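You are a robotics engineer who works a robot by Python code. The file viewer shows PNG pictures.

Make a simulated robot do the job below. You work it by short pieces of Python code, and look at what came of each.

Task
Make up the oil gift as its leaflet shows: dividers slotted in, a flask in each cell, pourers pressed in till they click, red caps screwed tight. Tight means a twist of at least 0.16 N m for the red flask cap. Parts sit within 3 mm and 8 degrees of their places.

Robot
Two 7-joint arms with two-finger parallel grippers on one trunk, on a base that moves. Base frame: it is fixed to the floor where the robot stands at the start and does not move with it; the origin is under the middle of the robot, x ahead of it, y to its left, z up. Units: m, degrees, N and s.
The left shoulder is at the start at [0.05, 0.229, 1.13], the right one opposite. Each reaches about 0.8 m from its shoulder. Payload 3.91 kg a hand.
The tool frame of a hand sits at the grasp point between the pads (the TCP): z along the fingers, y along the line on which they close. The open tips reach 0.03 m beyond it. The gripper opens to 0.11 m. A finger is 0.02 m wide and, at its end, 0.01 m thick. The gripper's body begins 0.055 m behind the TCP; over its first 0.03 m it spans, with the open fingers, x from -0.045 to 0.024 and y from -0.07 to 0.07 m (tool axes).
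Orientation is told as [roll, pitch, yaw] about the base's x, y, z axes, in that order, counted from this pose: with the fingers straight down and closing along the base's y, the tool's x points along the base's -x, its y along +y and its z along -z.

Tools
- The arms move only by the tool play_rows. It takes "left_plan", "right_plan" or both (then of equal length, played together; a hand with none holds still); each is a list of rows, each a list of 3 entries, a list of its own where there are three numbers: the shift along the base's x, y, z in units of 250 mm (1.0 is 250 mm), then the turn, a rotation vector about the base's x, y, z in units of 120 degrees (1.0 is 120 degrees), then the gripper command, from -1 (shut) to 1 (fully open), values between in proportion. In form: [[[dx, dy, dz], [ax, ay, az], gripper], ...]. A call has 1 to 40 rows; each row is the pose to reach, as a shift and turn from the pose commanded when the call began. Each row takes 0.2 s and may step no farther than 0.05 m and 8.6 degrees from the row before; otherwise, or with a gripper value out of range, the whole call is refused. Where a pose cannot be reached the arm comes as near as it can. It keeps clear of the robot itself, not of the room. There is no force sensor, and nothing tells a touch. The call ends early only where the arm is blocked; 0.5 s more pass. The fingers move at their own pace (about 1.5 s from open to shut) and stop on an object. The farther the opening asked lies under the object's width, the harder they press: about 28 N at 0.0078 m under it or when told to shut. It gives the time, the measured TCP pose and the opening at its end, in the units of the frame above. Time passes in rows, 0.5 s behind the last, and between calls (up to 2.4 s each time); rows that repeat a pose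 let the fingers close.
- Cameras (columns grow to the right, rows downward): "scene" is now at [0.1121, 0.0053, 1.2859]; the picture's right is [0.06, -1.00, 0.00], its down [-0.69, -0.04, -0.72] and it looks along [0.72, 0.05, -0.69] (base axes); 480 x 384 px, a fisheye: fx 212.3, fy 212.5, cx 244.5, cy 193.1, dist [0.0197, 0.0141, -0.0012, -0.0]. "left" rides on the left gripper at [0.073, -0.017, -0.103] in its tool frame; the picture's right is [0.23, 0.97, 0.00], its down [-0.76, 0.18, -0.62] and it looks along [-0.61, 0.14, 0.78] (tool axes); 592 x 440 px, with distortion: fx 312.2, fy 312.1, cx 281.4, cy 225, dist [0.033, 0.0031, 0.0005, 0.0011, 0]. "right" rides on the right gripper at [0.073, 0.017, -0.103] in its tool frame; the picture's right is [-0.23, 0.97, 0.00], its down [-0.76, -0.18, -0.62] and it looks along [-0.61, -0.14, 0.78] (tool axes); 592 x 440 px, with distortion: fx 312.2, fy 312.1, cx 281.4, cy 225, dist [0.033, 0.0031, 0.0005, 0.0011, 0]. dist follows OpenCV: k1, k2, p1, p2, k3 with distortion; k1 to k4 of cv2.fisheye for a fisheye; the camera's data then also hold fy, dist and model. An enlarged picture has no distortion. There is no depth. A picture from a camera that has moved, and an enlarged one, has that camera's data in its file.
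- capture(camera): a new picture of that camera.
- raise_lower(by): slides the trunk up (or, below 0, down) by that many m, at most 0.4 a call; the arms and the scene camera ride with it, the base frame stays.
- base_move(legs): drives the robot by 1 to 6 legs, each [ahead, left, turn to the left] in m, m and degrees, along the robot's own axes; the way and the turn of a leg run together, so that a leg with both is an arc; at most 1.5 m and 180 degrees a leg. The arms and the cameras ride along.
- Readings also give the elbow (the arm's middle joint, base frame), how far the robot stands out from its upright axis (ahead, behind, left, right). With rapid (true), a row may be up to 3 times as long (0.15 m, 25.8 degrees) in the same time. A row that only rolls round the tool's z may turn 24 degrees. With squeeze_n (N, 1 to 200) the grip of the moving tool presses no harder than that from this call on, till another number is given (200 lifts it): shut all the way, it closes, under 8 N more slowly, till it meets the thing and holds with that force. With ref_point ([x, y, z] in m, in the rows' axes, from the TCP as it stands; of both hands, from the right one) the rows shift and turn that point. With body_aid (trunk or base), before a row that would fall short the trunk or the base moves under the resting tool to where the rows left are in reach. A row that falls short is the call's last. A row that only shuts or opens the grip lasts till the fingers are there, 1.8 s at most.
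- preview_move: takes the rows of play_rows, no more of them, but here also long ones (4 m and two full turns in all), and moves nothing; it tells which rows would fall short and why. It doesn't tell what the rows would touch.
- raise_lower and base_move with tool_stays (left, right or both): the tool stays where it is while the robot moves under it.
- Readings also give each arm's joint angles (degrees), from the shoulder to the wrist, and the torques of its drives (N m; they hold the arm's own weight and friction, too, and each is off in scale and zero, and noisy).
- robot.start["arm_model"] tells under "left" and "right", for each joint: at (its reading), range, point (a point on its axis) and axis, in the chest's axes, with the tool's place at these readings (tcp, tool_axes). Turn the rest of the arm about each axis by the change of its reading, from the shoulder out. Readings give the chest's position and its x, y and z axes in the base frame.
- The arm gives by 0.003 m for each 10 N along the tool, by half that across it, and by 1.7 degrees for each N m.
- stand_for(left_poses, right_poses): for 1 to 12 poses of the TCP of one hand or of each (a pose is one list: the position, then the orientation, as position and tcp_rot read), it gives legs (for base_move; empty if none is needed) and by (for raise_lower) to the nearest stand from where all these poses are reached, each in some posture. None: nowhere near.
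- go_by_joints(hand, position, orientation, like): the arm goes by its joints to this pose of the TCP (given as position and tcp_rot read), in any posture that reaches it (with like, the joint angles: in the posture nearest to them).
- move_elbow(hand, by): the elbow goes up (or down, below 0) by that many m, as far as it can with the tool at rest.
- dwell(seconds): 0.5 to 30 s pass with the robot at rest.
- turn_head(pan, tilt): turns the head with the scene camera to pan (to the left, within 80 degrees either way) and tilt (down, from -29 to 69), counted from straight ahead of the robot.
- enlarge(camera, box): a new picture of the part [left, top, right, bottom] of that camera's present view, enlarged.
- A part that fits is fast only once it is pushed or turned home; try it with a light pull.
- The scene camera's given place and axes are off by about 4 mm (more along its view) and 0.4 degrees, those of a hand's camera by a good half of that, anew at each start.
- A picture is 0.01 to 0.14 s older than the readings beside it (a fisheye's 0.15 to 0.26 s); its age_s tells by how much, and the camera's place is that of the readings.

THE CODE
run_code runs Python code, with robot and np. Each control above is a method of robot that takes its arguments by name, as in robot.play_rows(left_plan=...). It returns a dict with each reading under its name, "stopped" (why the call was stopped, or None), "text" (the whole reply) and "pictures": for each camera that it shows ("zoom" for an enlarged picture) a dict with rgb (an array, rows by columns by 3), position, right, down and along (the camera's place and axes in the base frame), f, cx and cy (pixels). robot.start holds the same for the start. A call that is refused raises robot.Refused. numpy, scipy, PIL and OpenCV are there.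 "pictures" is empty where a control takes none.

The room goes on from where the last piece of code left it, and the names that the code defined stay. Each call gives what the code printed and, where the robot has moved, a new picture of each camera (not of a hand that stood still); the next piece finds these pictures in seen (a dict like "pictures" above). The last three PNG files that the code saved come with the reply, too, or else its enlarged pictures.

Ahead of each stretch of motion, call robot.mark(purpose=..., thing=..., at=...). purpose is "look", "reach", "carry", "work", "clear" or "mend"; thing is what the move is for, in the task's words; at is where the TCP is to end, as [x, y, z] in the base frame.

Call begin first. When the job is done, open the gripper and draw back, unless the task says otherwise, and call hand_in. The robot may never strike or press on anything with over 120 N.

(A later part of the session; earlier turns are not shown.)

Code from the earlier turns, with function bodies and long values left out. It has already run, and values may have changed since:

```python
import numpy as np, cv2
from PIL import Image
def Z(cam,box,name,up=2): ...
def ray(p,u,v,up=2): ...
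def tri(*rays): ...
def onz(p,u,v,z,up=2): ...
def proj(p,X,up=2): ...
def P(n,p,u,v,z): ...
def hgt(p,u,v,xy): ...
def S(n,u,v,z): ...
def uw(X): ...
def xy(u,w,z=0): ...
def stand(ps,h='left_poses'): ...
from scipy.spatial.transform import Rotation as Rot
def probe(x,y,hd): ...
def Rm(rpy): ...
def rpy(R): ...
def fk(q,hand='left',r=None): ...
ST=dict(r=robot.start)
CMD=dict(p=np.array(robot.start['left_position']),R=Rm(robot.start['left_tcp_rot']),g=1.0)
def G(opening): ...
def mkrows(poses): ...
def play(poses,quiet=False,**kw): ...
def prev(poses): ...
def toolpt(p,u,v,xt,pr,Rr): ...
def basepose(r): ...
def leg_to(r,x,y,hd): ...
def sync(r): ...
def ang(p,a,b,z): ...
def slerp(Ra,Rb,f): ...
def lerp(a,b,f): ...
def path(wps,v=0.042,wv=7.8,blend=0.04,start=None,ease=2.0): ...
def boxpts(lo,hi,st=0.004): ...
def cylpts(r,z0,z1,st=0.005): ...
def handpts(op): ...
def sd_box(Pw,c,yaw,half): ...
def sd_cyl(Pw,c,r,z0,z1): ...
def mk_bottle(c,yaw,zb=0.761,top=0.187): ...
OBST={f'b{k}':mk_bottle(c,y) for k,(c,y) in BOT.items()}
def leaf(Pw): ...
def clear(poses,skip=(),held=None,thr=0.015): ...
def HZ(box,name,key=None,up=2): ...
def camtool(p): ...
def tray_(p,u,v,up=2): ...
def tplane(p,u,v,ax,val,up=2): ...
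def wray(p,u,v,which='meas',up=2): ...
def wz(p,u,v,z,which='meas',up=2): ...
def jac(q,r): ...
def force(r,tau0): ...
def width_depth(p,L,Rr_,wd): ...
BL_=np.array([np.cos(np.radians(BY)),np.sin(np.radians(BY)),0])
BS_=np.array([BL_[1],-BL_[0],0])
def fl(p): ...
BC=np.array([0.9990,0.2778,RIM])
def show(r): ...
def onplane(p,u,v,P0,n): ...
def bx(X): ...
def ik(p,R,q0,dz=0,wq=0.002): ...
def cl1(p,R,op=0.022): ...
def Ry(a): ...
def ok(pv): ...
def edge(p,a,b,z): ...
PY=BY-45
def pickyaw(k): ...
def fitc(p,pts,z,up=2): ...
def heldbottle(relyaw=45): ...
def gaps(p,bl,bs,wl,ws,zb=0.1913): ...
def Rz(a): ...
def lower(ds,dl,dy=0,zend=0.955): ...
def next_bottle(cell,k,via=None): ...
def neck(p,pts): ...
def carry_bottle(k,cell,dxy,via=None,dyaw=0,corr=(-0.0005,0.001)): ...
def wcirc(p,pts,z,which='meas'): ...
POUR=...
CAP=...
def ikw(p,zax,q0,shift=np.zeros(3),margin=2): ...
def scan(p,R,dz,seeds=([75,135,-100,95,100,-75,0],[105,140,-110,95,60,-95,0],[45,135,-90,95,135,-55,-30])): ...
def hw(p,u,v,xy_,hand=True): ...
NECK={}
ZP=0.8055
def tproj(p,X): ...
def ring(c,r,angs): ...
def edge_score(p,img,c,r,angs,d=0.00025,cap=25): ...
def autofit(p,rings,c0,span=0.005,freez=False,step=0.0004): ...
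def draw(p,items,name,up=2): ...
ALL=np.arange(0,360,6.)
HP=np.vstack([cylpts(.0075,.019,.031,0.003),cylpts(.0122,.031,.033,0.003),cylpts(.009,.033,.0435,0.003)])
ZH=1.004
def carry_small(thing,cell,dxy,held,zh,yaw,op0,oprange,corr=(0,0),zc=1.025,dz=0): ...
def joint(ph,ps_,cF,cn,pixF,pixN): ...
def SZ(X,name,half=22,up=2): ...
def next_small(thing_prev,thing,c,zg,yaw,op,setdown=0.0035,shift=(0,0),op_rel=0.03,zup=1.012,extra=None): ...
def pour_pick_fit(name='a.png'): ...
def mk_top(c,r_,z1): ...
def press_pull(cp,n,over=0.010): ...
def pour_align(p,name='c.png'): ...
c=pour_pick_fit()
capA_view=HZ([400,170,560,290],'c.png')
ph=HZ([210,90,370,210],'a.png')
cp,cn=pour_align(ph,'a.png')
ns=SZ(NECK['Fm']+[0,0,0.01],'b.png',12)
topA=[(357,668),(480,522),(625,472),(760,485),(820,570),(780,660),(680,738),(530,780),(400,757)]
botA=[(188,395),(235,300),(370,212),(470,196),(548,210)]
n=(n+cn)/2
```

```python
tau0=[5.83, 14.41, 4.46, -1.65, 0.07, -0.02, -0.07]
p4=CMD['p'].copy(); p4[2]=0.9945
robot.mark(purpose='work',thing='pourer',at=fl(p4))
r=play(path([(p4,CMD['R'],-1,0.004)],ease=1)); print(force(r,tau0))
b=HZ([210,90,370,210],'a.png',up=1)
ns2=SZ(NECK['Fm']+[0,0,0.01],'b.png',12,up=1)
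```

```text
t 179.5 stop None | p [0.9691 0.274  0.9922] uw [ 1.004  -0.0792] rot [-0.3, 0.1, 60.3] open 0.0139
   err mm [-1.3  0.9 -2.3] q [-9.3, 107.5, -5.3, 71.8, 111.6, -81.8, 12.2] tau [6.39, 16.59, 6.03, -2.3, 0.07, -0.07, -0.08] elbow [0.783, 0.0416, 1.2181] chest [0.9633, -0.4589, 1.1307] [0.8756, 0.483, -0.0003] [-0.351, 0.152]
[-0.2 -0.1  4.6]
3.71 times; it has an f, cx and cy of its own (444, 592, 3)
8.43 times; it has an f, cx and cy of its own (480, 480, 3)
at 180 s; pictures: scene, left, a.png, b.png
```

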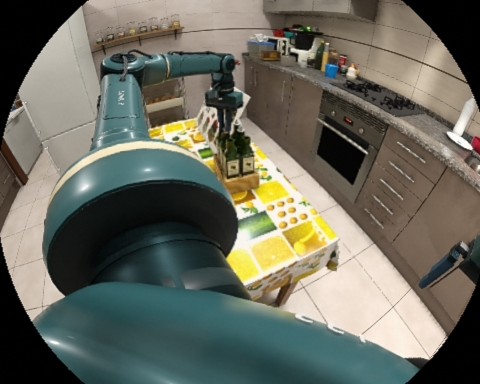

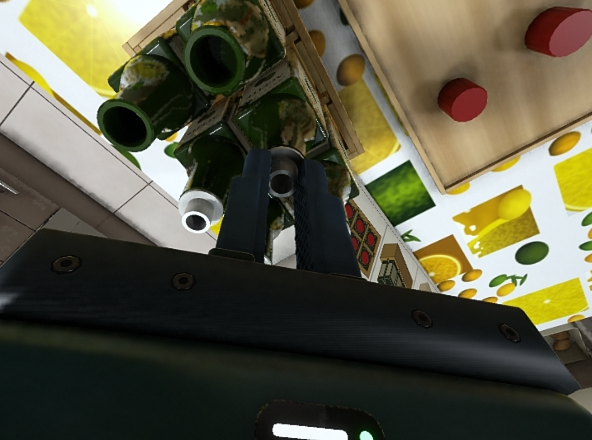

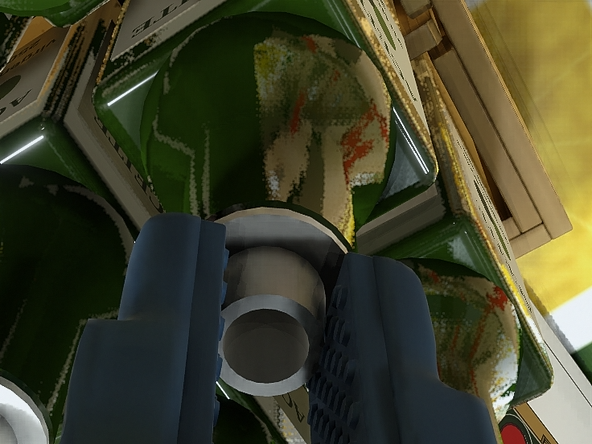

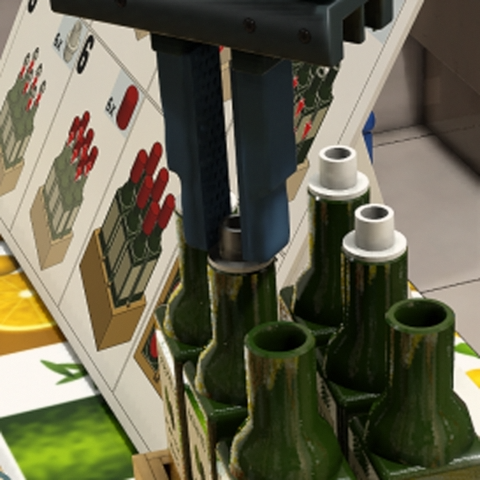

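```python
OBST['topFm']=mk_top(NECK['Fm'],0.0122,0.967)
CAP['A']=np.array([0.5162,0.2326,0.79])
for k,v in CAP.items(): OBST['cap'+k]=(lambda v:(lambda Pw: sd_cyl(Pw,v,0.0162,0.761,0.791)))(v)
r=next_small('pourer','pourer',POUR['b']+[0,-0.0005,0],ZP-0.001,35,0.034,shift=(0.001,0),setdown=0.0075)
c=pour_pick_fit()
```

```text
rows 16 clearance {('fing', 'topFm'): (0.0146, 1)}
every row is in reach
t 184.5 stop None | p [0.5679 0.0902 0.8046] uw [ 0.5639 -0.1124] rot [0.0, -0.3, 35.1] open 0.0344
   err mm [-1.7  2.   0.1] q [71.5, 136.3, -122.8, 83.0, 115.0, -48.2, -61.0] tau [-8.33, 3.94, 3.63, -1.56, -0.02, 0.02, -0.06] elbow [0.6097, -0.1379, 1.1863] chest [0.9633, -0.4593, 1.1299] [0.8756, 0.483, 0.0] [-0.351, 0.152]
3.71 times; it has an f, cx and cy of its own (444, 592, 3)
pourer in tool [ 0.0018 -0.0032  0.0184] 24.7 expected z 0.0196
at 185 s; pictures: scene, left, a.png
```

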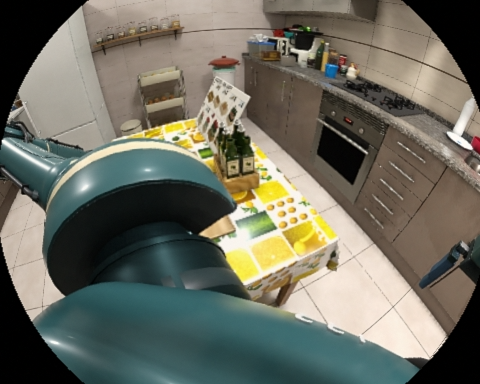

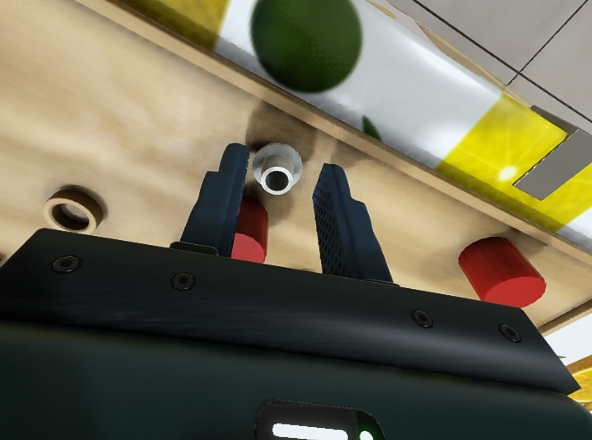

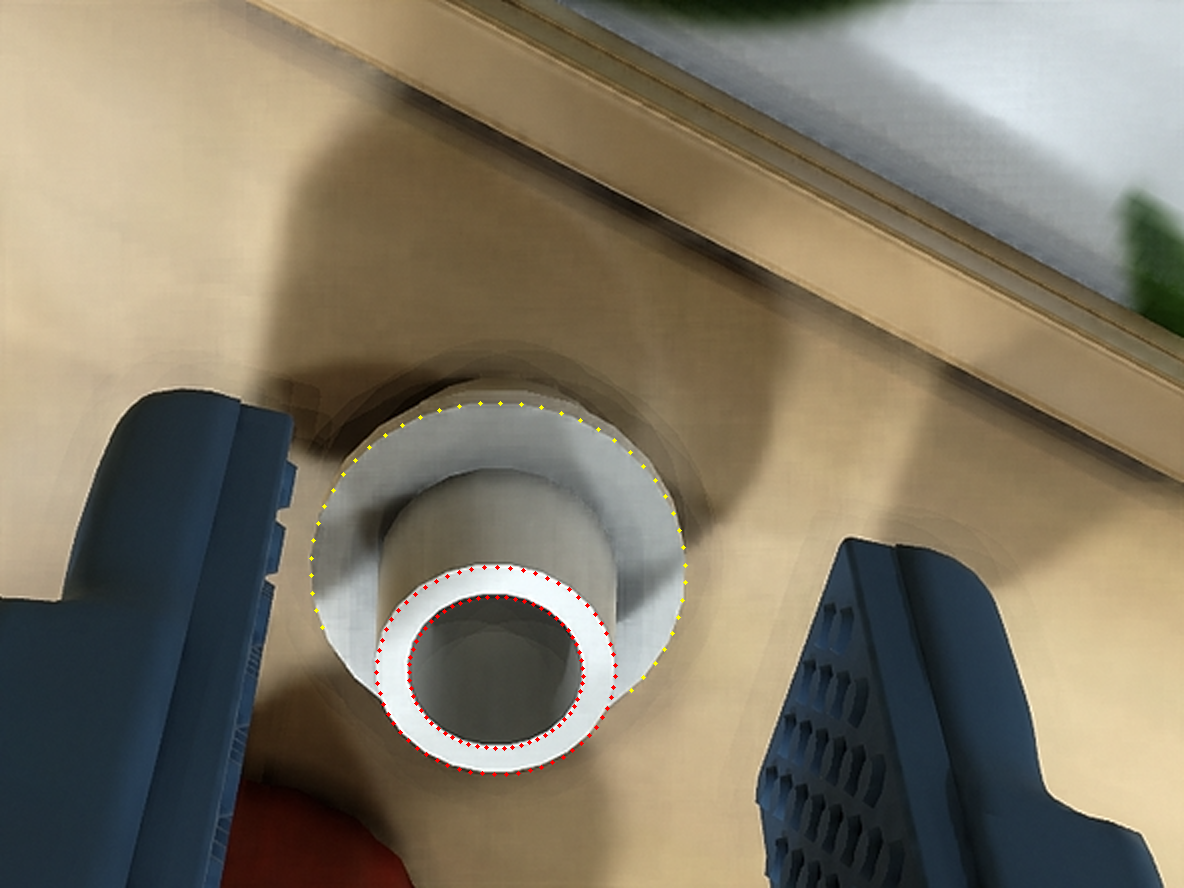

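```python
r=carry_small('pourer','Bn',(c[0]-0.0005,c[1]+0.0004),HP,ZH,PY,0.034,(0.012,0.017),corr=(-0.0008,-0.0012),dz=-(c[2]-0.020))
ph=HZ([210,90,370,210],'a.png'); cp,cn=pour_align(ph,'a.png')
ns=SZ(NECK['Bn']+[0,0,0.01],'b.png',12)
```

```text
rows 19 clearance {('held', 'inBn'): (0.0087, 19)}
every row is in reach
t 185.4 stop None | p [0.5699 0.0847 0.8048] uw [ 0.5639 -0.1183] rot [0.0, -0.3, 35.1] open 0.014
   err mm [-0.2 -0.4 -1.3] q [70.8, 137.0, -122.5, 84.3, 114.7, -47.8, -60.5] tau [-7.76, 3.68, 3.51, -1.92, 0.06, -0.12, -0.11] elbow [0.6086, -0.1413, 1.1924] chest [0.9633, -0.4594, 1.1299] [0.8756, 0.483, 0.0] [-0.351, 0.152]
t 189.3 stop None | p [1.0401 0.2369 1.0037] uw [ 1.0577 -0.1387] rot [0.0, 0.3, 60.6] open 0.014
   err mm [ 3.3  1.1 -0.3] q [-20.6, 117.8, -0.2, 78.2, 121.3, -75.3, 20.8] tau [6.7, 11.41, 4.3, -2.31, -0.02, -0.01, -0.02] elbow [0.8253, 0.0386, 1.259] chest [0.9647, -0.4605, 1.1335] [0.8756, 0.483, -0.0001] [-0.351, 0.152]
3.71 times; it has an f, cx and cy of its own (444, 592, 3)
pourer [ 0.0005 -0.0004  0.021 ] 22.6 neck [0.003  0.0005 0.0507] 19.9 offset mm [2.5 0.9]
8.43 times; it has an f, cx and cy of its own (480, 480, 3)
at 189 s; pictures: scene, left, a.png, b.png
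```

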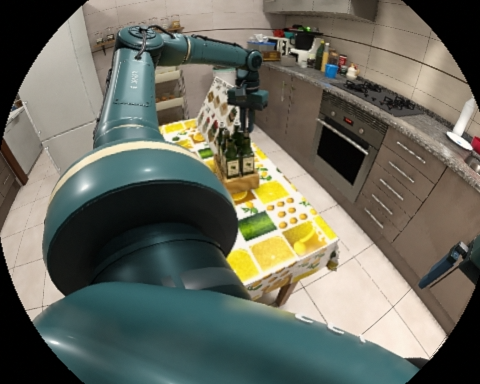

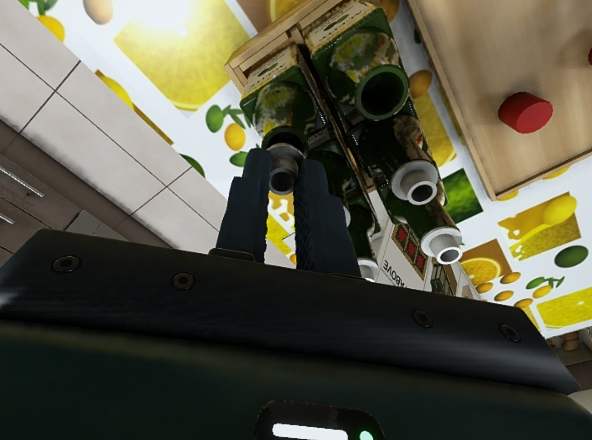

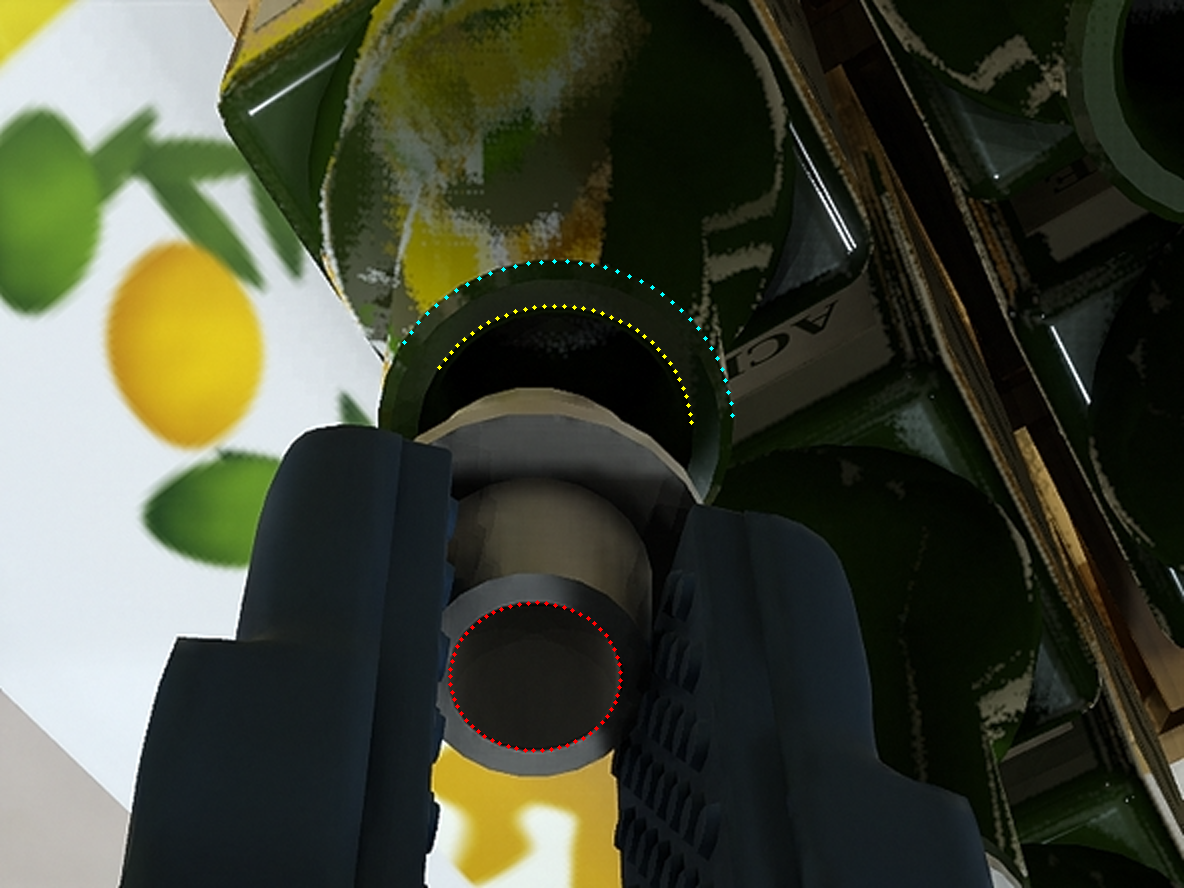

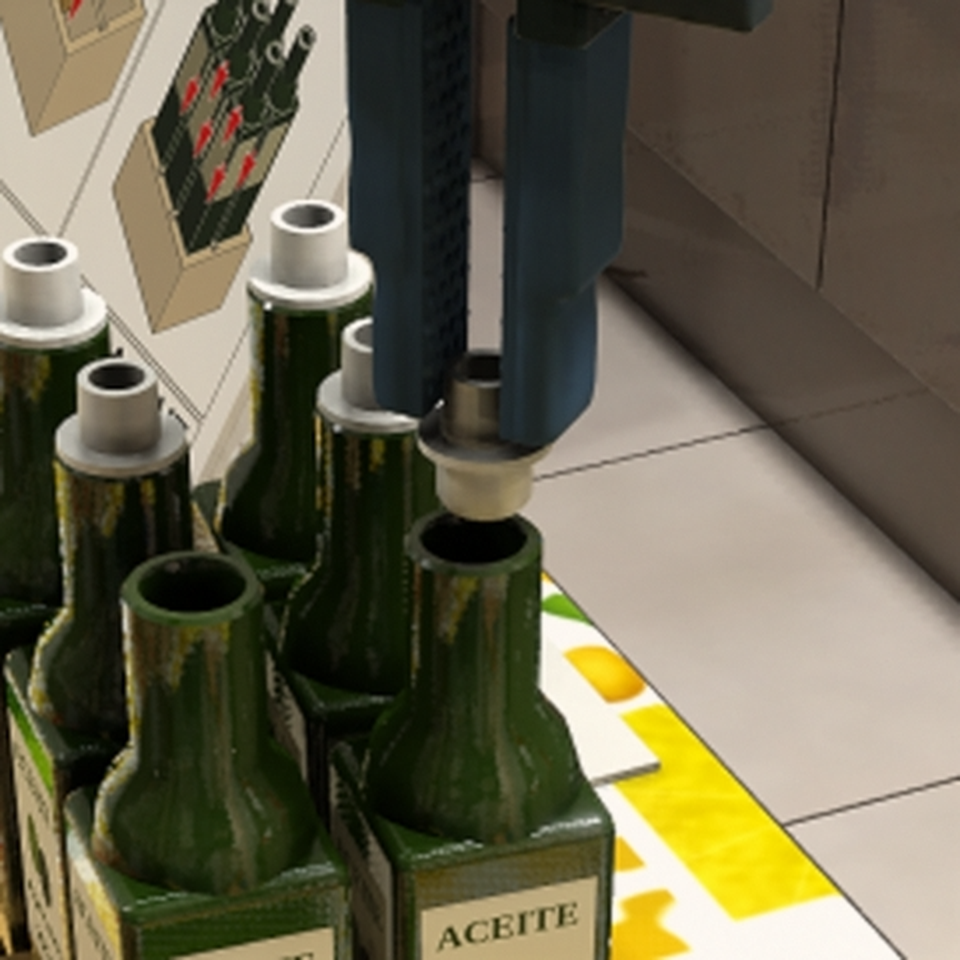

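```python
def press_pull(cp,n):
    r=ST['r']; tau0=r['left_joint torques']; z0=r['left_position'][2]
    dz=cp[2]-0.020
    p1=CMD['p']+CMD['R']@np.array([n[0]-cp[0],n[1]-cp[1],0.002]); p2=p1.copy(); p2[2]=0.987+dz; p3=p1.copy(); p3[2]=0.9762+dz; p4=p1.copy(); p4[2]=0.9942+dz
    ps=path([(p1,CMD['R'],-1,0.003,0),(p2,CMD['R'],-1,0.005,0),(p3,CMD['R'],-1,0.004)],ease=1)
    assert ok(prev(ps))
    robot.mark(purpose='work',thing='pourer',at=fl(p2))
    r=play(ps); zs=r['left_position'][2]; print('press force',force(r,tau0),'seat z',zs)
    a=HZ([210,90,370,210],'a.png',up=1)
    if r['stopped'] or zs>0.9915+dz: print('NOT HOME'); return r
    robot.mark(purpose='work',thing='pourer',at=fl(p4))
    r=play(path([(p4,CMD['R'],-1,0.006)],ease=1)); print('pull force',force(r,tau0),'rise',round(r['left_position'][2]-zs,4))
    b=HZ([210,90,370,210],'a.png',up=1)
    Image.fromarray(np.hstack([a['rgb'],b['rgb']])).save('a.png')
    return r
n=joint(ph,ns,cp+[0,0,0.012],cn,(486,432),(474,541))
n=(n+cn)/2
r=press_pull(cp,n)
ns2=SZ(NECK['Bn']+[0,0,0.01],'b.png',12)
```

```text
neck in tool [0.001  0.001  0.0551] pixel residual [ 2.1 -0.1] offset mm [ 0.5  1.4 22.1] neck world [ 0.0271 -0.0506  0.9486]
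every row is in reach
t 191.1 stop None | p [1.038  0.2342 0.9878] uw [ 1.0548 -0.1405] rot [0.0, -0.5, 60.6] open 0.014
   err mm [ 2.9 -0.9 10.6] q [-20.9, 116.4, -0.8, 79.7, 119.6, -72.9, 21.8] tau [-0.49, 4.53, -0.09, 0.93, 0.12, 0.65, -0.04] elbow [0.822, 0.0424, 1.2555] chest [0.9632, -0.4624, 1.1314] [0.8755, 0.4832, 0.0017] [-0.351, 0.152]
press force [  3.5   1.6 -22.1] seat z 0.9878
3.71 times; it has an f, cx and cy of its own (444, 592, 3)
t 192.4 stop None | p [1.0355 0.2355 0.9929] uw [ 1.0529 -0.1384] rot [-0.2, 0.0, 60.5] open 0.014
   err mm [ 0.4  0.4 -2.3] q [-19.8, 116.4, -0.9, 79.4, 119.9, -74.4, 21.3] tau [8.24, 13.88, 5.57, -3.62, 0.02, -0.19, -0.13] elbow [0.8179, 0.0398, 1.2561] chest [0.9649, -0.4608, 1.1317] [0.8756, 0.483, -0.0003] [-0.351, 0.152]
pull force [-0.9 -0.4  6.4] rise 0.0051
3.71 times; it has an f, cx and cy of its own (444, 592, 3)
8.43 times; it has an f, cx and cy of its own (480, 480, 3)
at 192 s; pictures: scene, left, a.png, b.png
```

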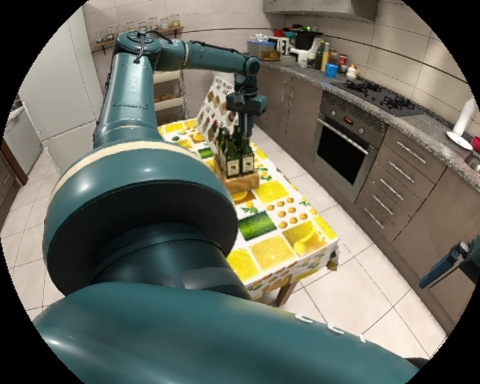

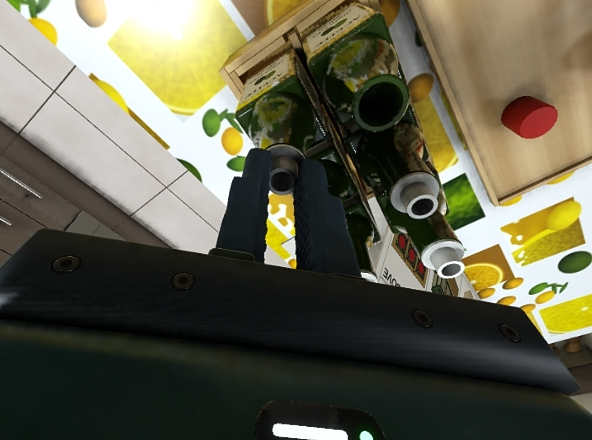

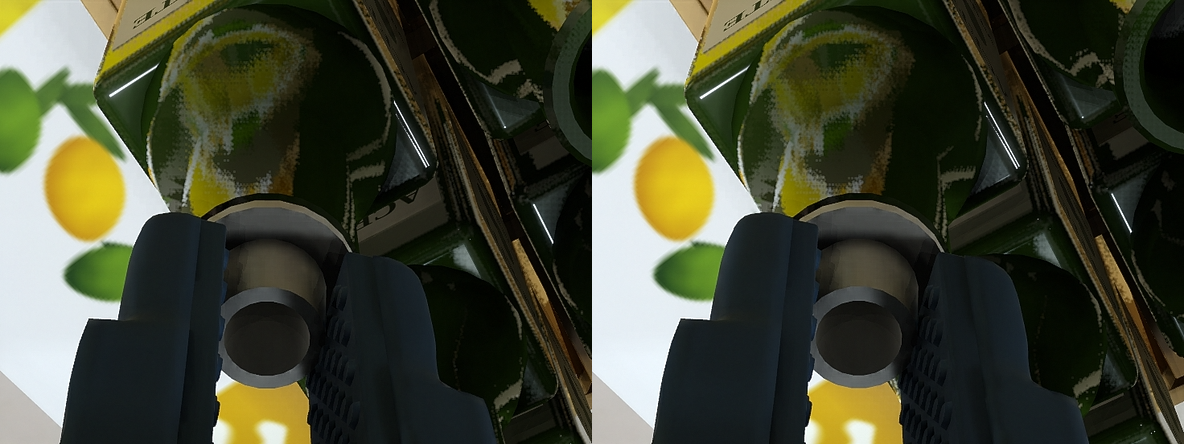

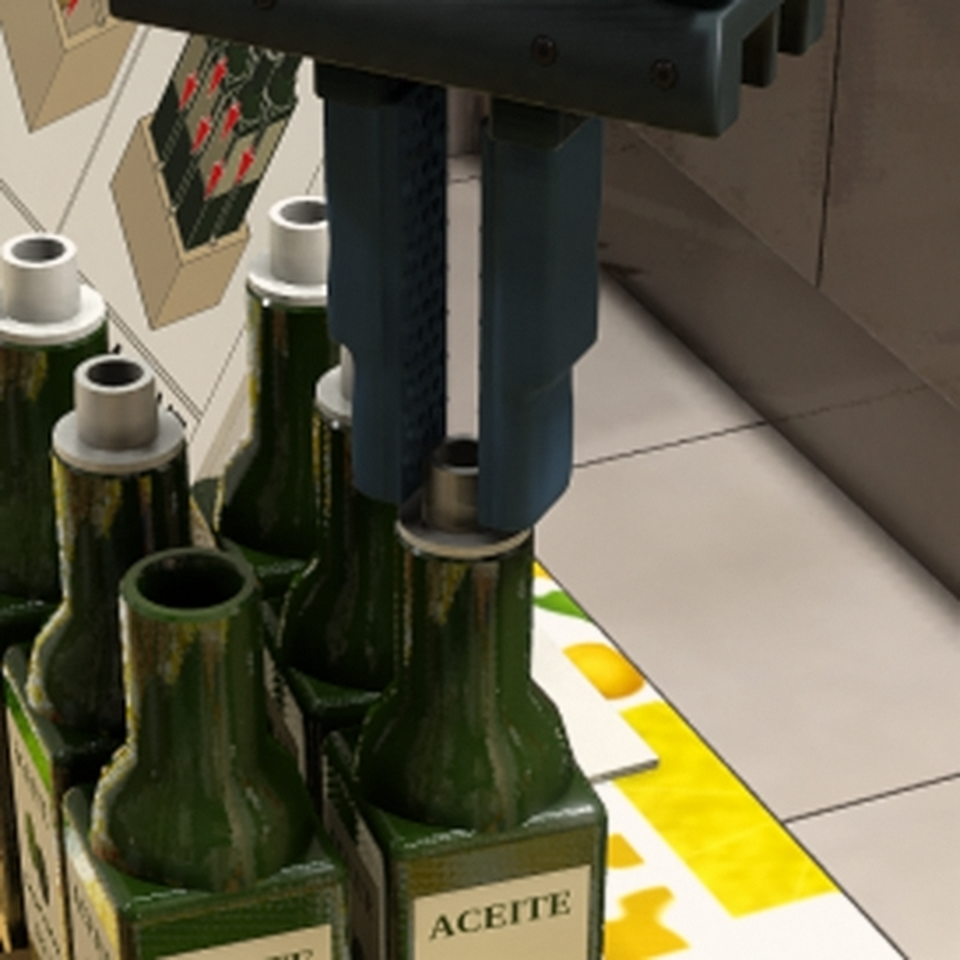

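```python
OBST['topBn']=mk_top(NECK['Bn'],0.0122,0.967)
r=next_small('pourer','pourer',np.array([0.6266,-0.0565,0.785]),ZP,60,0.034,shift=(0.0015,0),setdown=0.0075)
if r: c=pour_pick_fit()
```

```text
rows 18 clearance {('fing', 'topBn'): (0.0144, 1)}
left hand would fall short: row 15, 16, 17, 18, 19 (row 15: joint 2 at its end (1 is at the shoulder); short by 0.037 m and 0.0 degrees; another posture of the arm reaches the last pose; with body_aid the robot looks for a place from which the rows are in reach)
at 192 s; pictures: scene
```

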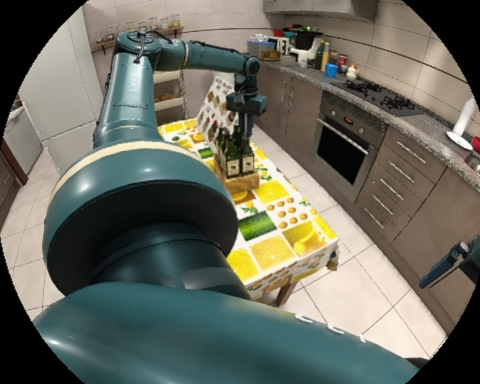

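```python
pa=np.array([0.6266,-0.0565,0.785])
p0=CMD['p']+0.0015*BS_-np.array([0,0,0.0075]);R_=CMD['R']
s1=(p0,R_,G(0.03)); rel=[(p0,R_,-1),s1]+path([(np.array([p0[0],p0[1],1.012]),R_,G(0.03))],start=s1,ease=1.2)
Rk=Rm([0,0,60]);g=G(0.034)
OPT={}
for nm,via,zz in (('a',[(xy(0.8,-0.22,0.88),Rk,g,None,0.08)],0.835),('b',[(xy(0.75,-0.27,0.85),Rk,g,None,0.08)],0.835),('c',[(xy(0.8,-0.28,0.95),Rk,g,None,0.08),(xy(0.68,-0.29,0.85),Rk,g,None,0.05)],0.835),('d',[(xy(0.75,-0.19,0.85),Rk,g,None,0.08)],0.83),('e',[],0.84)):
    ps=path([(xy(0.92,-0.15,1.02),R_,g,None,0.05)]+via+[(np.array([pa[0],pa[1],zz]),Rk,g,None,0.012),(np.array([pa[0],pa[1],ZP]),Rk,g,0.025)],start=rel[-1])
    back=path([(np.array([pa[0],pa[1],0.83]),Rk,-1,None,0.012),(xy(0.75,-0.22,0.87),Rk,-1,None,0.06),(xy(0.9,-0.14,1.025),Rk,-1,None,0.05),(np.array([*NECK['Fn'][:2],1.025]),Rk,-1)],start=ps[-1])
    OPT[nm]=ps; al=rel+ps+back; print(nm,len(rel+ps),len(al),robot.preview_move(left_plan=mkrows(al[:40]))['text'])
for q0 in ([45,140,-133,117,120,-14,-33],[120,146,-130,115,40,-90,-20],[150,130,-130,115,20,-100,-20],[20,100,-140,110,100,20,0]):
    print(ik(np.array([pa[0],pa[1],ZP]),Rk,q0))
```

```text
a 21 36 every row is in reach
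b 21 36 every row is in reach
c 21 36 every row is in reach
d 21 36 every row is in reach
e 21 36 every row is in reach
(array([  44.,  140., -133.,  117.,  120.,  -13.,  -32.]), 0.0, array([ 0.647, -0.134,  1.285]))
(array([  52.,  146., -132.,  117.,  104.,  -21.,  -21.]), 0.1, array([ 0.628, -0.172,  1.273]))
(array([  52.,  146., -132.,  117.,  104.,  -21.,  -21.]), 0.1, array([ 0.628, -0.172,  1.273]))
(array([   5.,  119., -123.,  117.,   79.,   24.,   26.]), 0.0, array([ 0.743, -0.003,  1.267]))
at 192 s; pictures: scene
```

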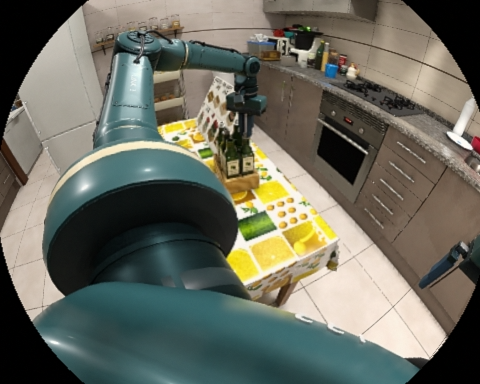

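```python
ps=OPT['e']
sv=dict(CMD); CMD.update(p=rel[-1][0],R=rel[-1][1],g=rel[-1][2]); clear(ps,thr=0.02); CMD.update(sv)
robot.mark(purpose='clear',thing='pourer',at=fl(rel[-1][0])); r=play(rel,quiet=True)
robot.mark(purpose='reach',thing='pourer',at=fl(ps[-1][0])); r=play(ps)
c=pour_pick_fit()
```

```text
rows 17 clearance {('fing', 'topBn'): (0.0143, 1)}
t 197.9 stop None | p [ 0.6282 -0.056   0.8038] uw [ 0.5698 -0.2705] rot [0.0, 0.0, 60.3] open 0.034
   err mm [ 1.6  0.5 -1.7] q [43.2, 139.2, -133.0, 117.4, 123.2, -12.1, -34.0] tau [-7.64, 6.71, 0.16, -0.41, -0.02, -0.01, -0.02] elbow [0.651, -0.1283, 1.285] chest [0.9651, -0.4602, 1.1305] [0.8756, 0.4831, 0.0] [-0.351, 0.152]
3.71 times; it has an f, cx and cy of its own (444, 592, 3)
pourer in tool [0.0022 0.001  0.0186] 23.2 expected z 0.0188
at 198 s; pictures: scene, left, a.png
```

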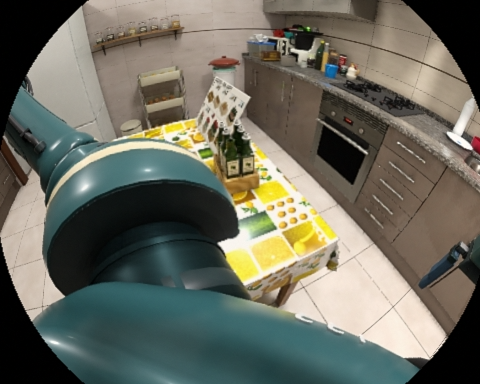

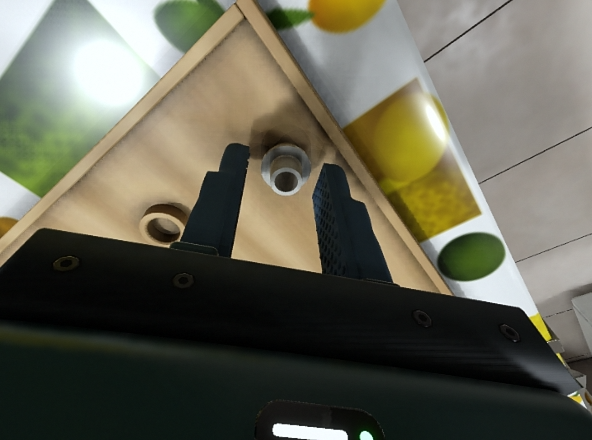

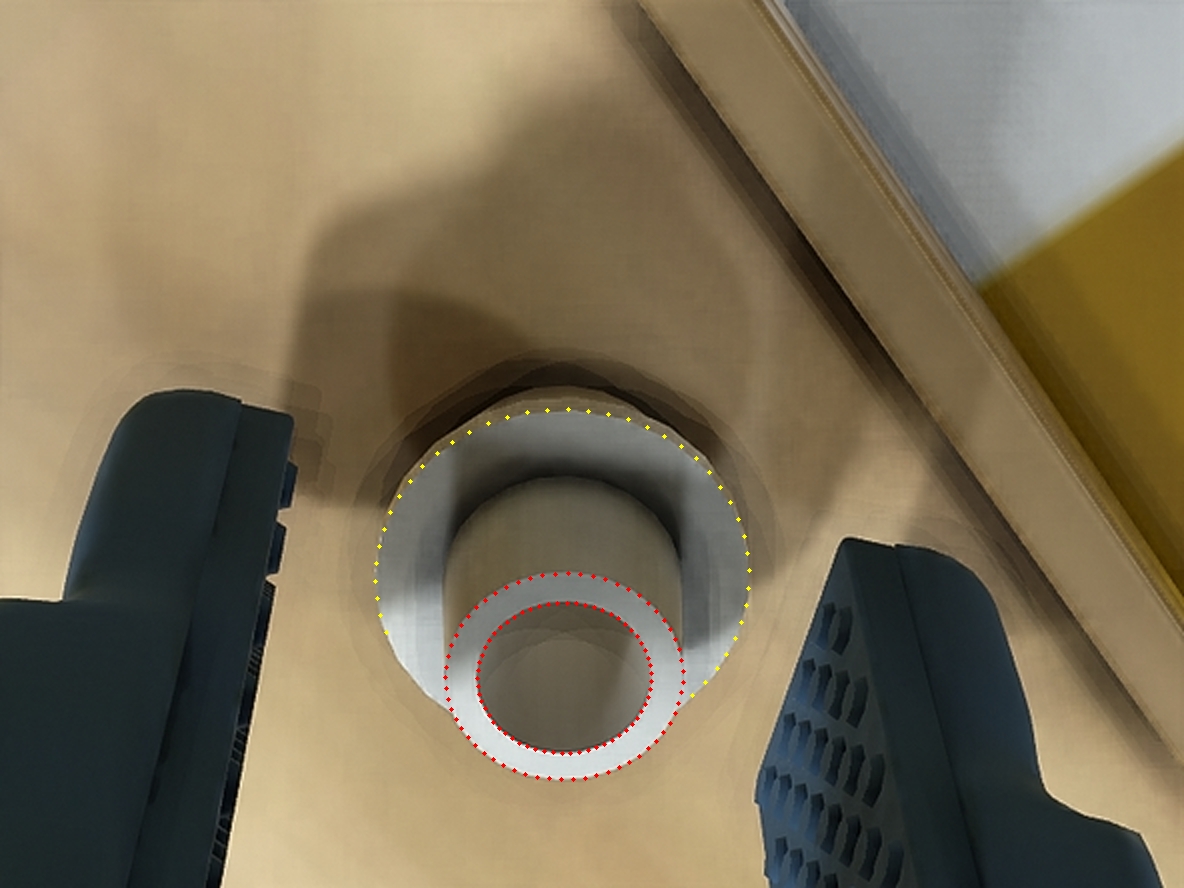

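```python
def carry_small(thing,cell,dxy,held,zh,yaw,op0,oprange,corr=(0,0),zc=1.025,dz=0,lift=0.05,via=None,target=None):
    p0=CMD['p']+CMD['R']@np.array([dxy[0],dxy[1],0])+[0,0,dz]; R_=CMD['R']; st=(p0,R_,-1.0)
    c=(NECK[cell] if target is None else target)+corr[0]*BS_+corr[1]*BL_; Rc=Rm([0,0,yaw])
    app=BC-0.125*BS_+np.clip((c-BC)@BL_,-0.055,0.055)*BL_
    wp=[(p0+[0,0,lift],R_,-1,0.035,lift*0.4)]+(via or [])
    if (app-p0)@BS_>0.03: wp+=[(np.array([app[0],app[1],zc]),slerp(R_,Rc,0.8),-1,None,0.05)]
    else: wp+=[(np.array([p0[0],p0[1],zc]),slerp(R_,Rc,0.6),-1,None,0.035)]
    wp+=[(np.array([c[0],c[1],zc]),Rc,-1,0.035,0.012),(np.array([c[0],c[1],zh]),Rc,-1,0.02)]
    ps=path(wp,start=st)
    clear([st]+ps,held=held,thr=0.015);pv=prev([st]+ps)
    if not ok(pv): return
    robot.mark(purpose='reach',thing=thing,at=fl(p0))
    r=play(([(p0,R_,G(op0))] if np.linalg.norm(dxy)+abs(dz)>0 else [])+[st])
    if r['stopped'] or not oprange[0]<r['left_opening']<oprange[1]: return r
    robot.mark(purpose='carry',thing=thing,at=fl([c[0],c[1],zh-0.02])); return play(ps)
r=carry_small('pourer','Fn',(c[0]-0.001,c[1]+0.0004),HP,ZH,PY,0.034,(0.012,0.017),corr=(-0.001,-0.003),dz=-(c[2]-0.020),lift=0.033)
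if r:
    ph=HZ([210,90,370,210],'a.png'); cp,cn=pour_align(ph,'a.png')
    ns=SZ(NECK['Fn']+[0,0,0.01],'b.png',12)
```

```text
rows 18 clearance {('held', 'inFn'): (0.0087, 18)}
every row is in reach
t 198.8 stop None | p [ 0.6269 -0.0577  0.8061] uw [ 0.5679 -0.2716] rot [0.0, 0.0, 60.2] open 0.0139
   err mm [ 2.1 -0.8 -0.8] q [43.3, 139.6, -133.1, 117.4, 123.1, -12.3, -34.2] tau [-7.3, 7.13, 0.3, -0.84, 0.06, -0.04, -0.04] elbow [0.6499, -0.1298, 1.2872] chest [0.9651, -0.4602, 1.1306] [0.8756, 0.483, 0.0] [-0.351, 0.152]
t 202.5 stop None | p [0.986  0.2194 1.0038] uw [ 1.0009 -0.1363] rot [0.0, 0.0, 60.3] open 0.0139
   err mm [ 2.2 -0.2 -0.2] q [-4.7, 124.6, -24.1, 87.6, 129.2, -67.3, 14.6] tau [5.43, 12.43, 3.51, -2.96, 0.0, -0.01, -0.05] elbow [0.799, 0.0096, 1.2975] chest [0.9651, -0.4603, 1.1309] [0.8756, 0.483, 0.0] [-0.351, 0.152]
3.71 times; it has an f, cx and cy of its own (444, 592, 3)
pourer [ 0.0002 -0.0005  0.0205] 24.4 neck [-0.0003  0.0008  0.0508] 22.5 offset mm [-0.4  1.3]
8.43 times; it has an f, cx and cy of its own (480, 480, 3)
at 203 s; pictures: scene, left, a.png, b.png
```

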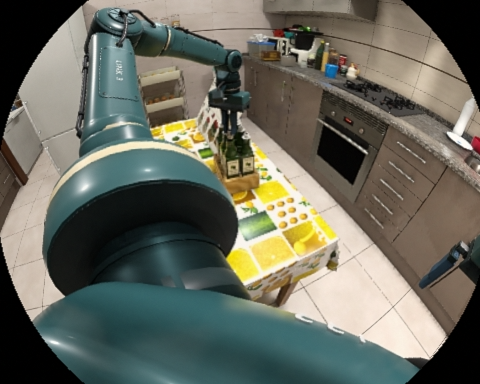

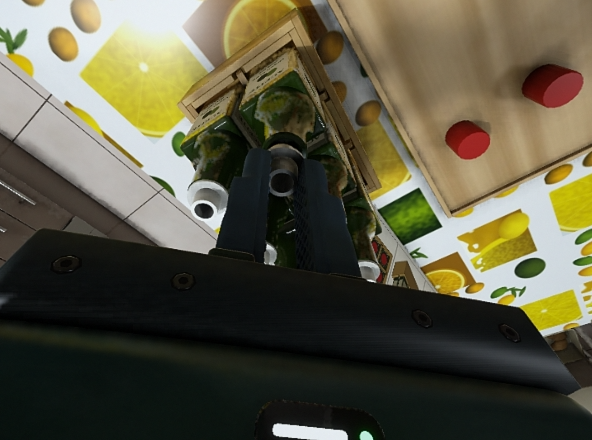

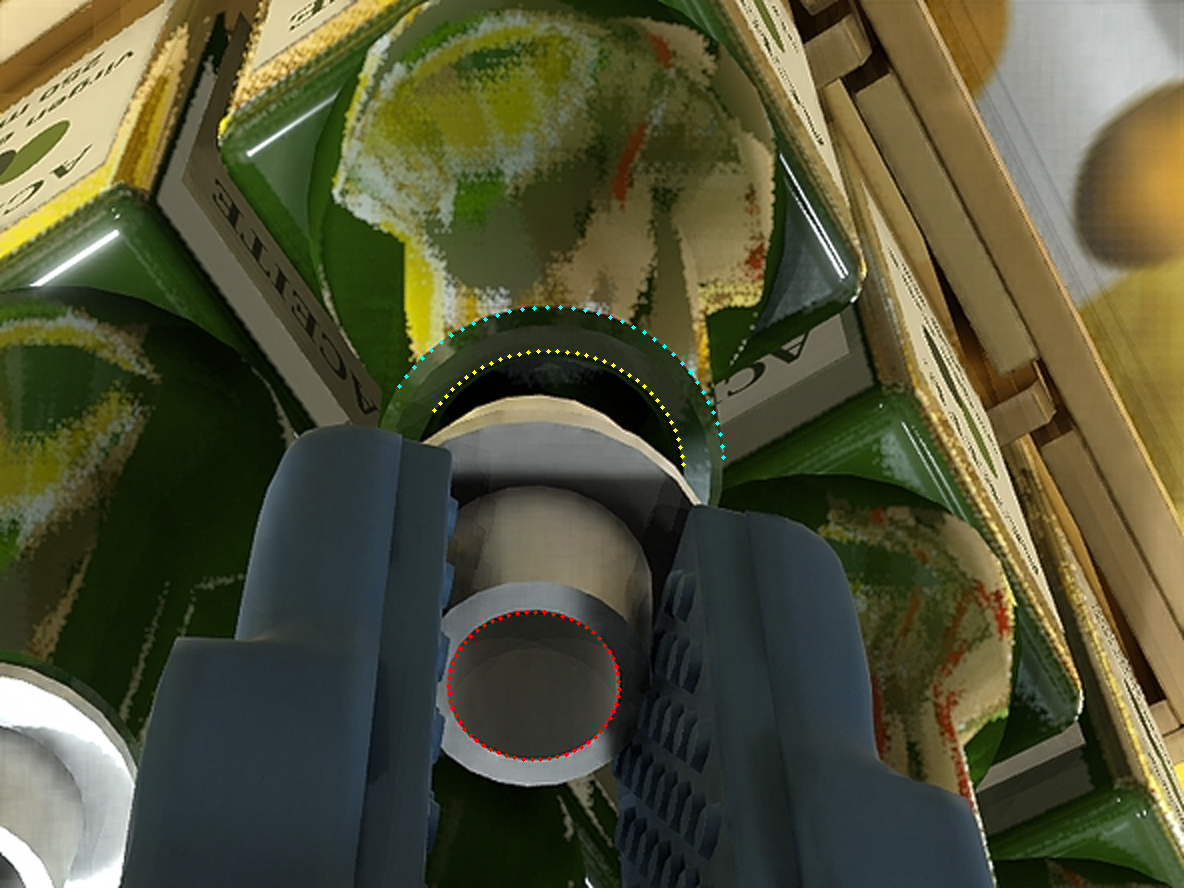

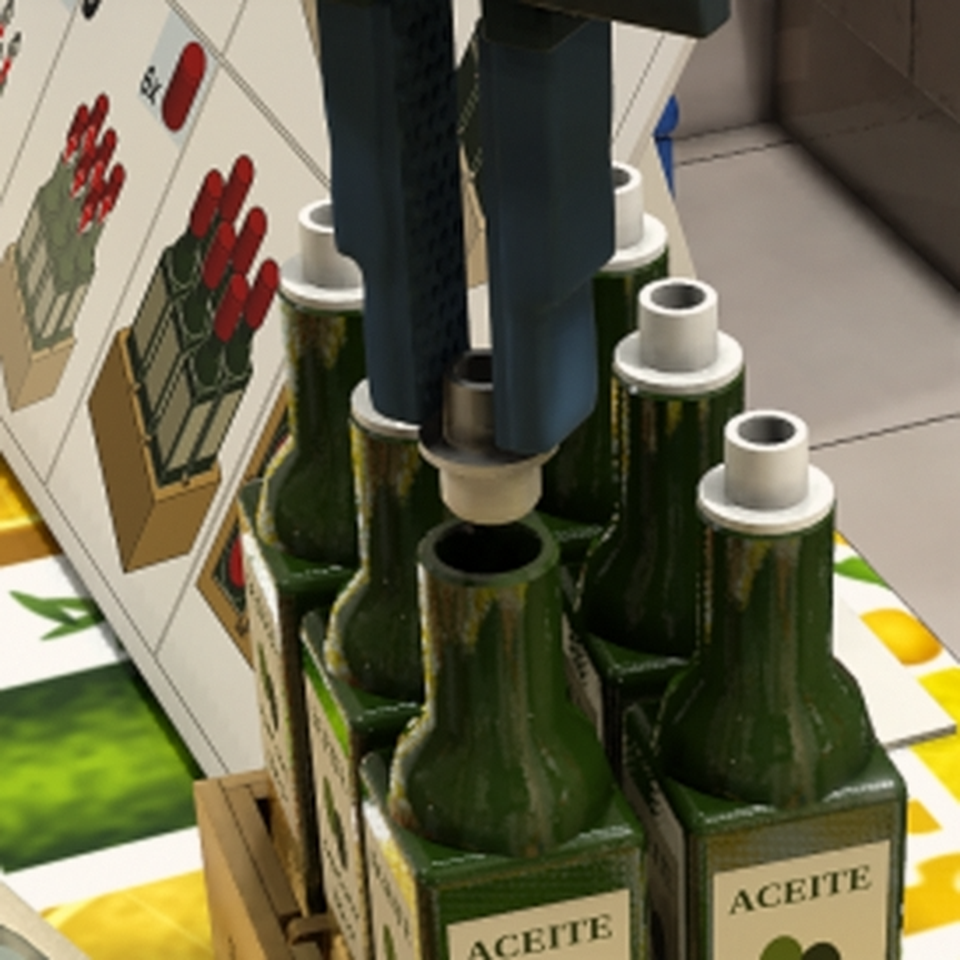

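```python
n=joint(ph,ns,cp+[0,0,0.012],cn,(488,434),(487,548))
n=(n+2*cn)/3
r=press_pull(cp,n)
ns2=SZ(NECK['Fn']+[0,0,0.01],'b.png',12)
```

```text
neck in tool [-0.0033  0.0016  0.0573] pixel residual [ 6.6 -1.7] offset mm [-3.5  2.1 24.8] neck world [-0.0269 -0.0494  0.9465]
every row is in reach
t 204.4 stop None | p [0.9841 0.2205 0.9873] uw [ 0.9995 -0.1346] rot [0.1, -0.5, 60.4] open 0.0138
   err mm [ 0.9 -1.1 10.6] q [-6.0, 122.6, -24.0, 87.5, 127.4, -65.2, 15.1] tau [-0.7, 5.47, -1.03, 0.16, -0.3, 0.56, -0.03] elbow [0.7979, 0.0137, 1.2899] chest [0.964, -0.4637, 1.1324] [0.8755, 0.4831, 0.0015] [-0.351, 0.152]
press force [  1.    3.2 -21.2] seat z 0.9873
3.71 times; it has an f, cx and cy of its own (444, 592, 3)
t 205.8 stop None | p [0.9853 0.2222 0.9919] uw [ 1.0012 -0.1334] rot [0.0, 0.0, 60.3] open 0.0139
   err mm [ 2.1  0.6 -2.8] q [-5.7, 123.5, -24.3, 87.3, 128.5, -66.1, 14.5] tau [6.9, 14.25, 4.72, -4.29, 0.07, -0.18, -0.13] elbow [0.8004, 0.0142, 1.2925] chest [0.9643, -0.4604, 1.1313] [0.8756, 0.483, -0.0003] [-0.351, 0.152]
pull force [-0.5 -0.5  5.7] rise 0.0046
3.71 times; it has an f, cx and cy of its own (444, 592, 3)
8.43 times; it has an f, cx and cy of its own (480, 480, 3)
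at 206 s; pictures: scene, left, a.png, b.png
```

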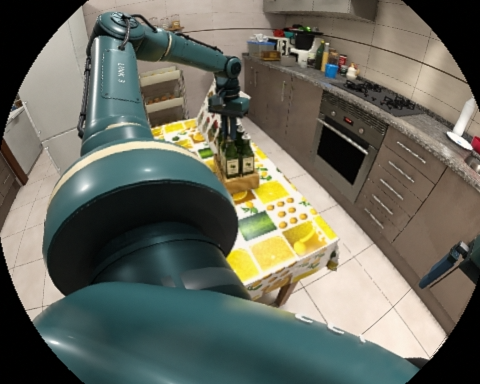

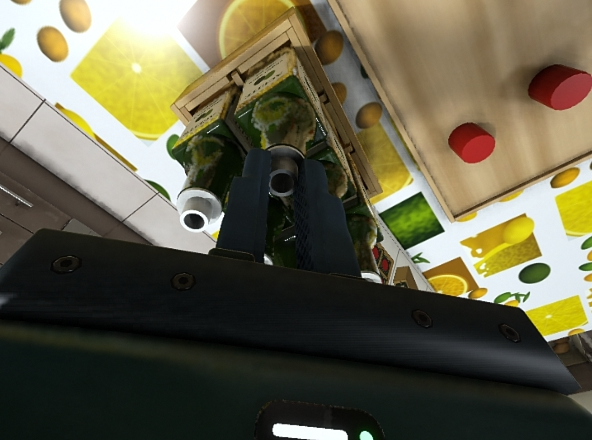

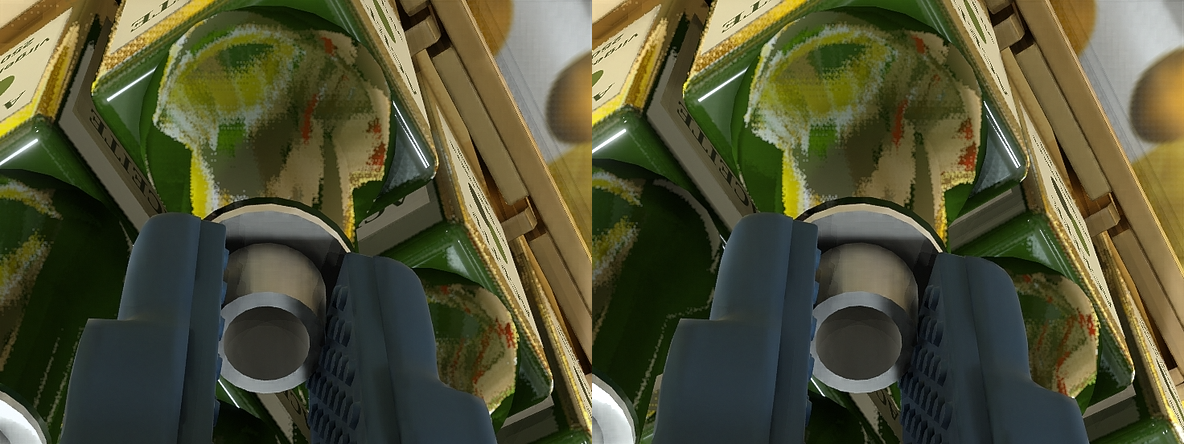

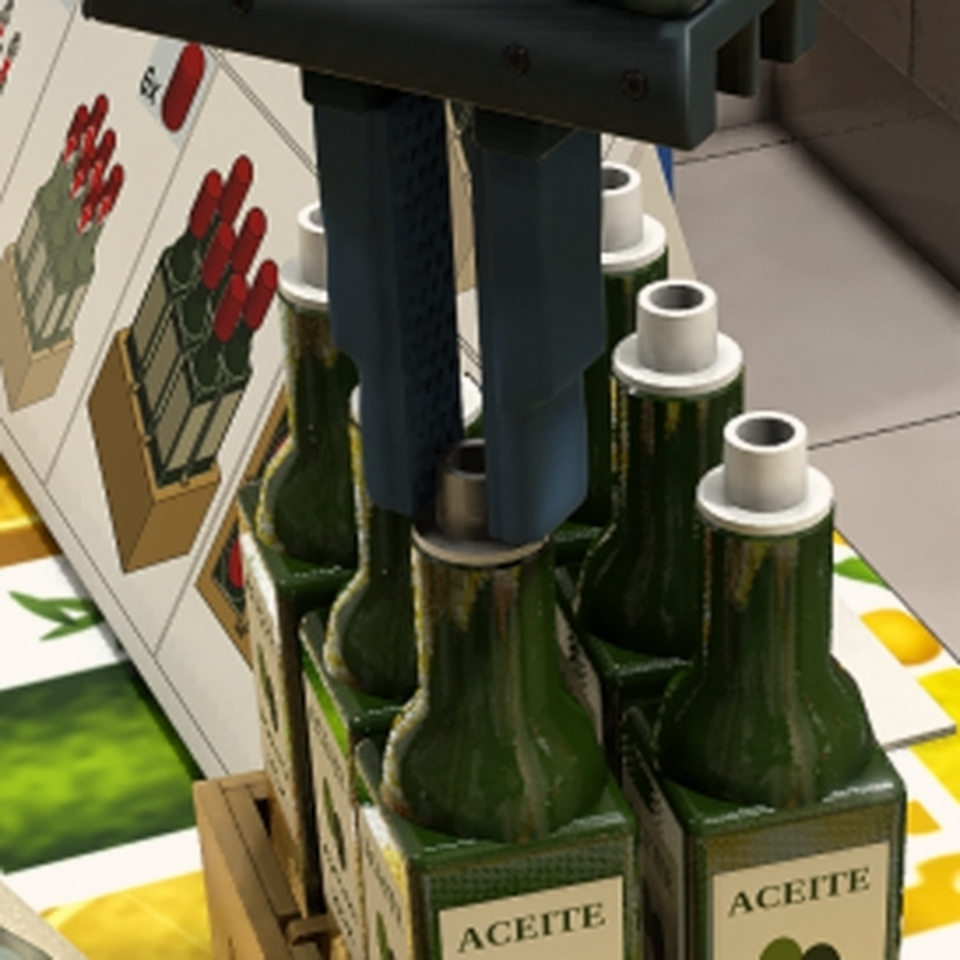

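```python
OBST['topFn']=mk_top(NECK['Fn'],0.0122,0.967)
def mkrows(poses):
    rows=[]; last=np.zeros(3)
    for p,R,g in poses:
        rv=Rot.from_matrix(R@CMD['R'].T).as_rotvec(degrees=True); a=np.linalg.norm(rv)
        ax=rv/a if a>1e-6 else (last/np.linalg.norm(last) if np.linalg.norm(last)>1e-6 else np.array([0,0,1.]))
        rv=min((rv+k*360*ax for k in (-1,0,1)),key=lambda v:np.linalg.norm(v-last)); last=rv
        rows.append([[float(v) for v in (p-CMD['p'])/0.25],[float(v) for v in rv/120],float(g)])
    return rows
ZC=0.8005; RC=0.0157
def cap_fit(name='a.png'):
    p=HZ([200,95,380,230],name); zt=p['meas'][0][2]-0.7905
    c,s=autofit(p,[(0,RC,ALL)],[0,0,zt],span=0.006)
    c2,s2=autofit(p,[(0,RC,ALL)],c,span=0.0008,freez=True)
    draw(p,[(c,RC,ALL,(0,255,0)),(c+[0,0,0.0295],RC,np.arange(-80,81,6.),(255,255,0))],name)
    print('cap in tool',c,s,'free z',c2,s2); return c,p
fn=OBST.pop('capF')
r=next_small('pourer','red cap',CAP['F'],ZC,100,0.050,shift=(0.0005,-0.002),setdown=0.0075)
if r: c,pc_=cap_fit()
n31=Z('scene',[200,112,274,196],'b.png')
```

```text
rows 12 clearance {('fing', 'topFn'): (0.0147, 1)}
every row is in reach
t 210.0 stop None | p [0.797  0.1037 0.8006] uw [ 0.7835 -0.1792] rot [-0.1, 0.1, 100.1] open 0.0489
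   err mm [1.2 0.9 0.1] q [7.2, 120.0, -79.2, 110.1, 123.4, -19.8, 41.8] tau [-0.39, 12.66, 1.17, -1.05, 0.0, 0.0, -0.05] elbow [0.7509, 0.0029, 1.2688] chest [0.9642, -0.4608, 1.1315] [0.8756, 0.483, 0.0] [-0.351, 0.152]
3.30 times; it has an f, cx and cy of its own (444, 592, 3)
cap in tool [0.003  0.0004 0.0101] 17.7 free z [0.0015 0.0006 0.012 ] 20.0
5.39 times; it has an f, cx and cy of its own (480, 480, 3)
at 210 s; pictures: scene, left, a.png, b.png
```

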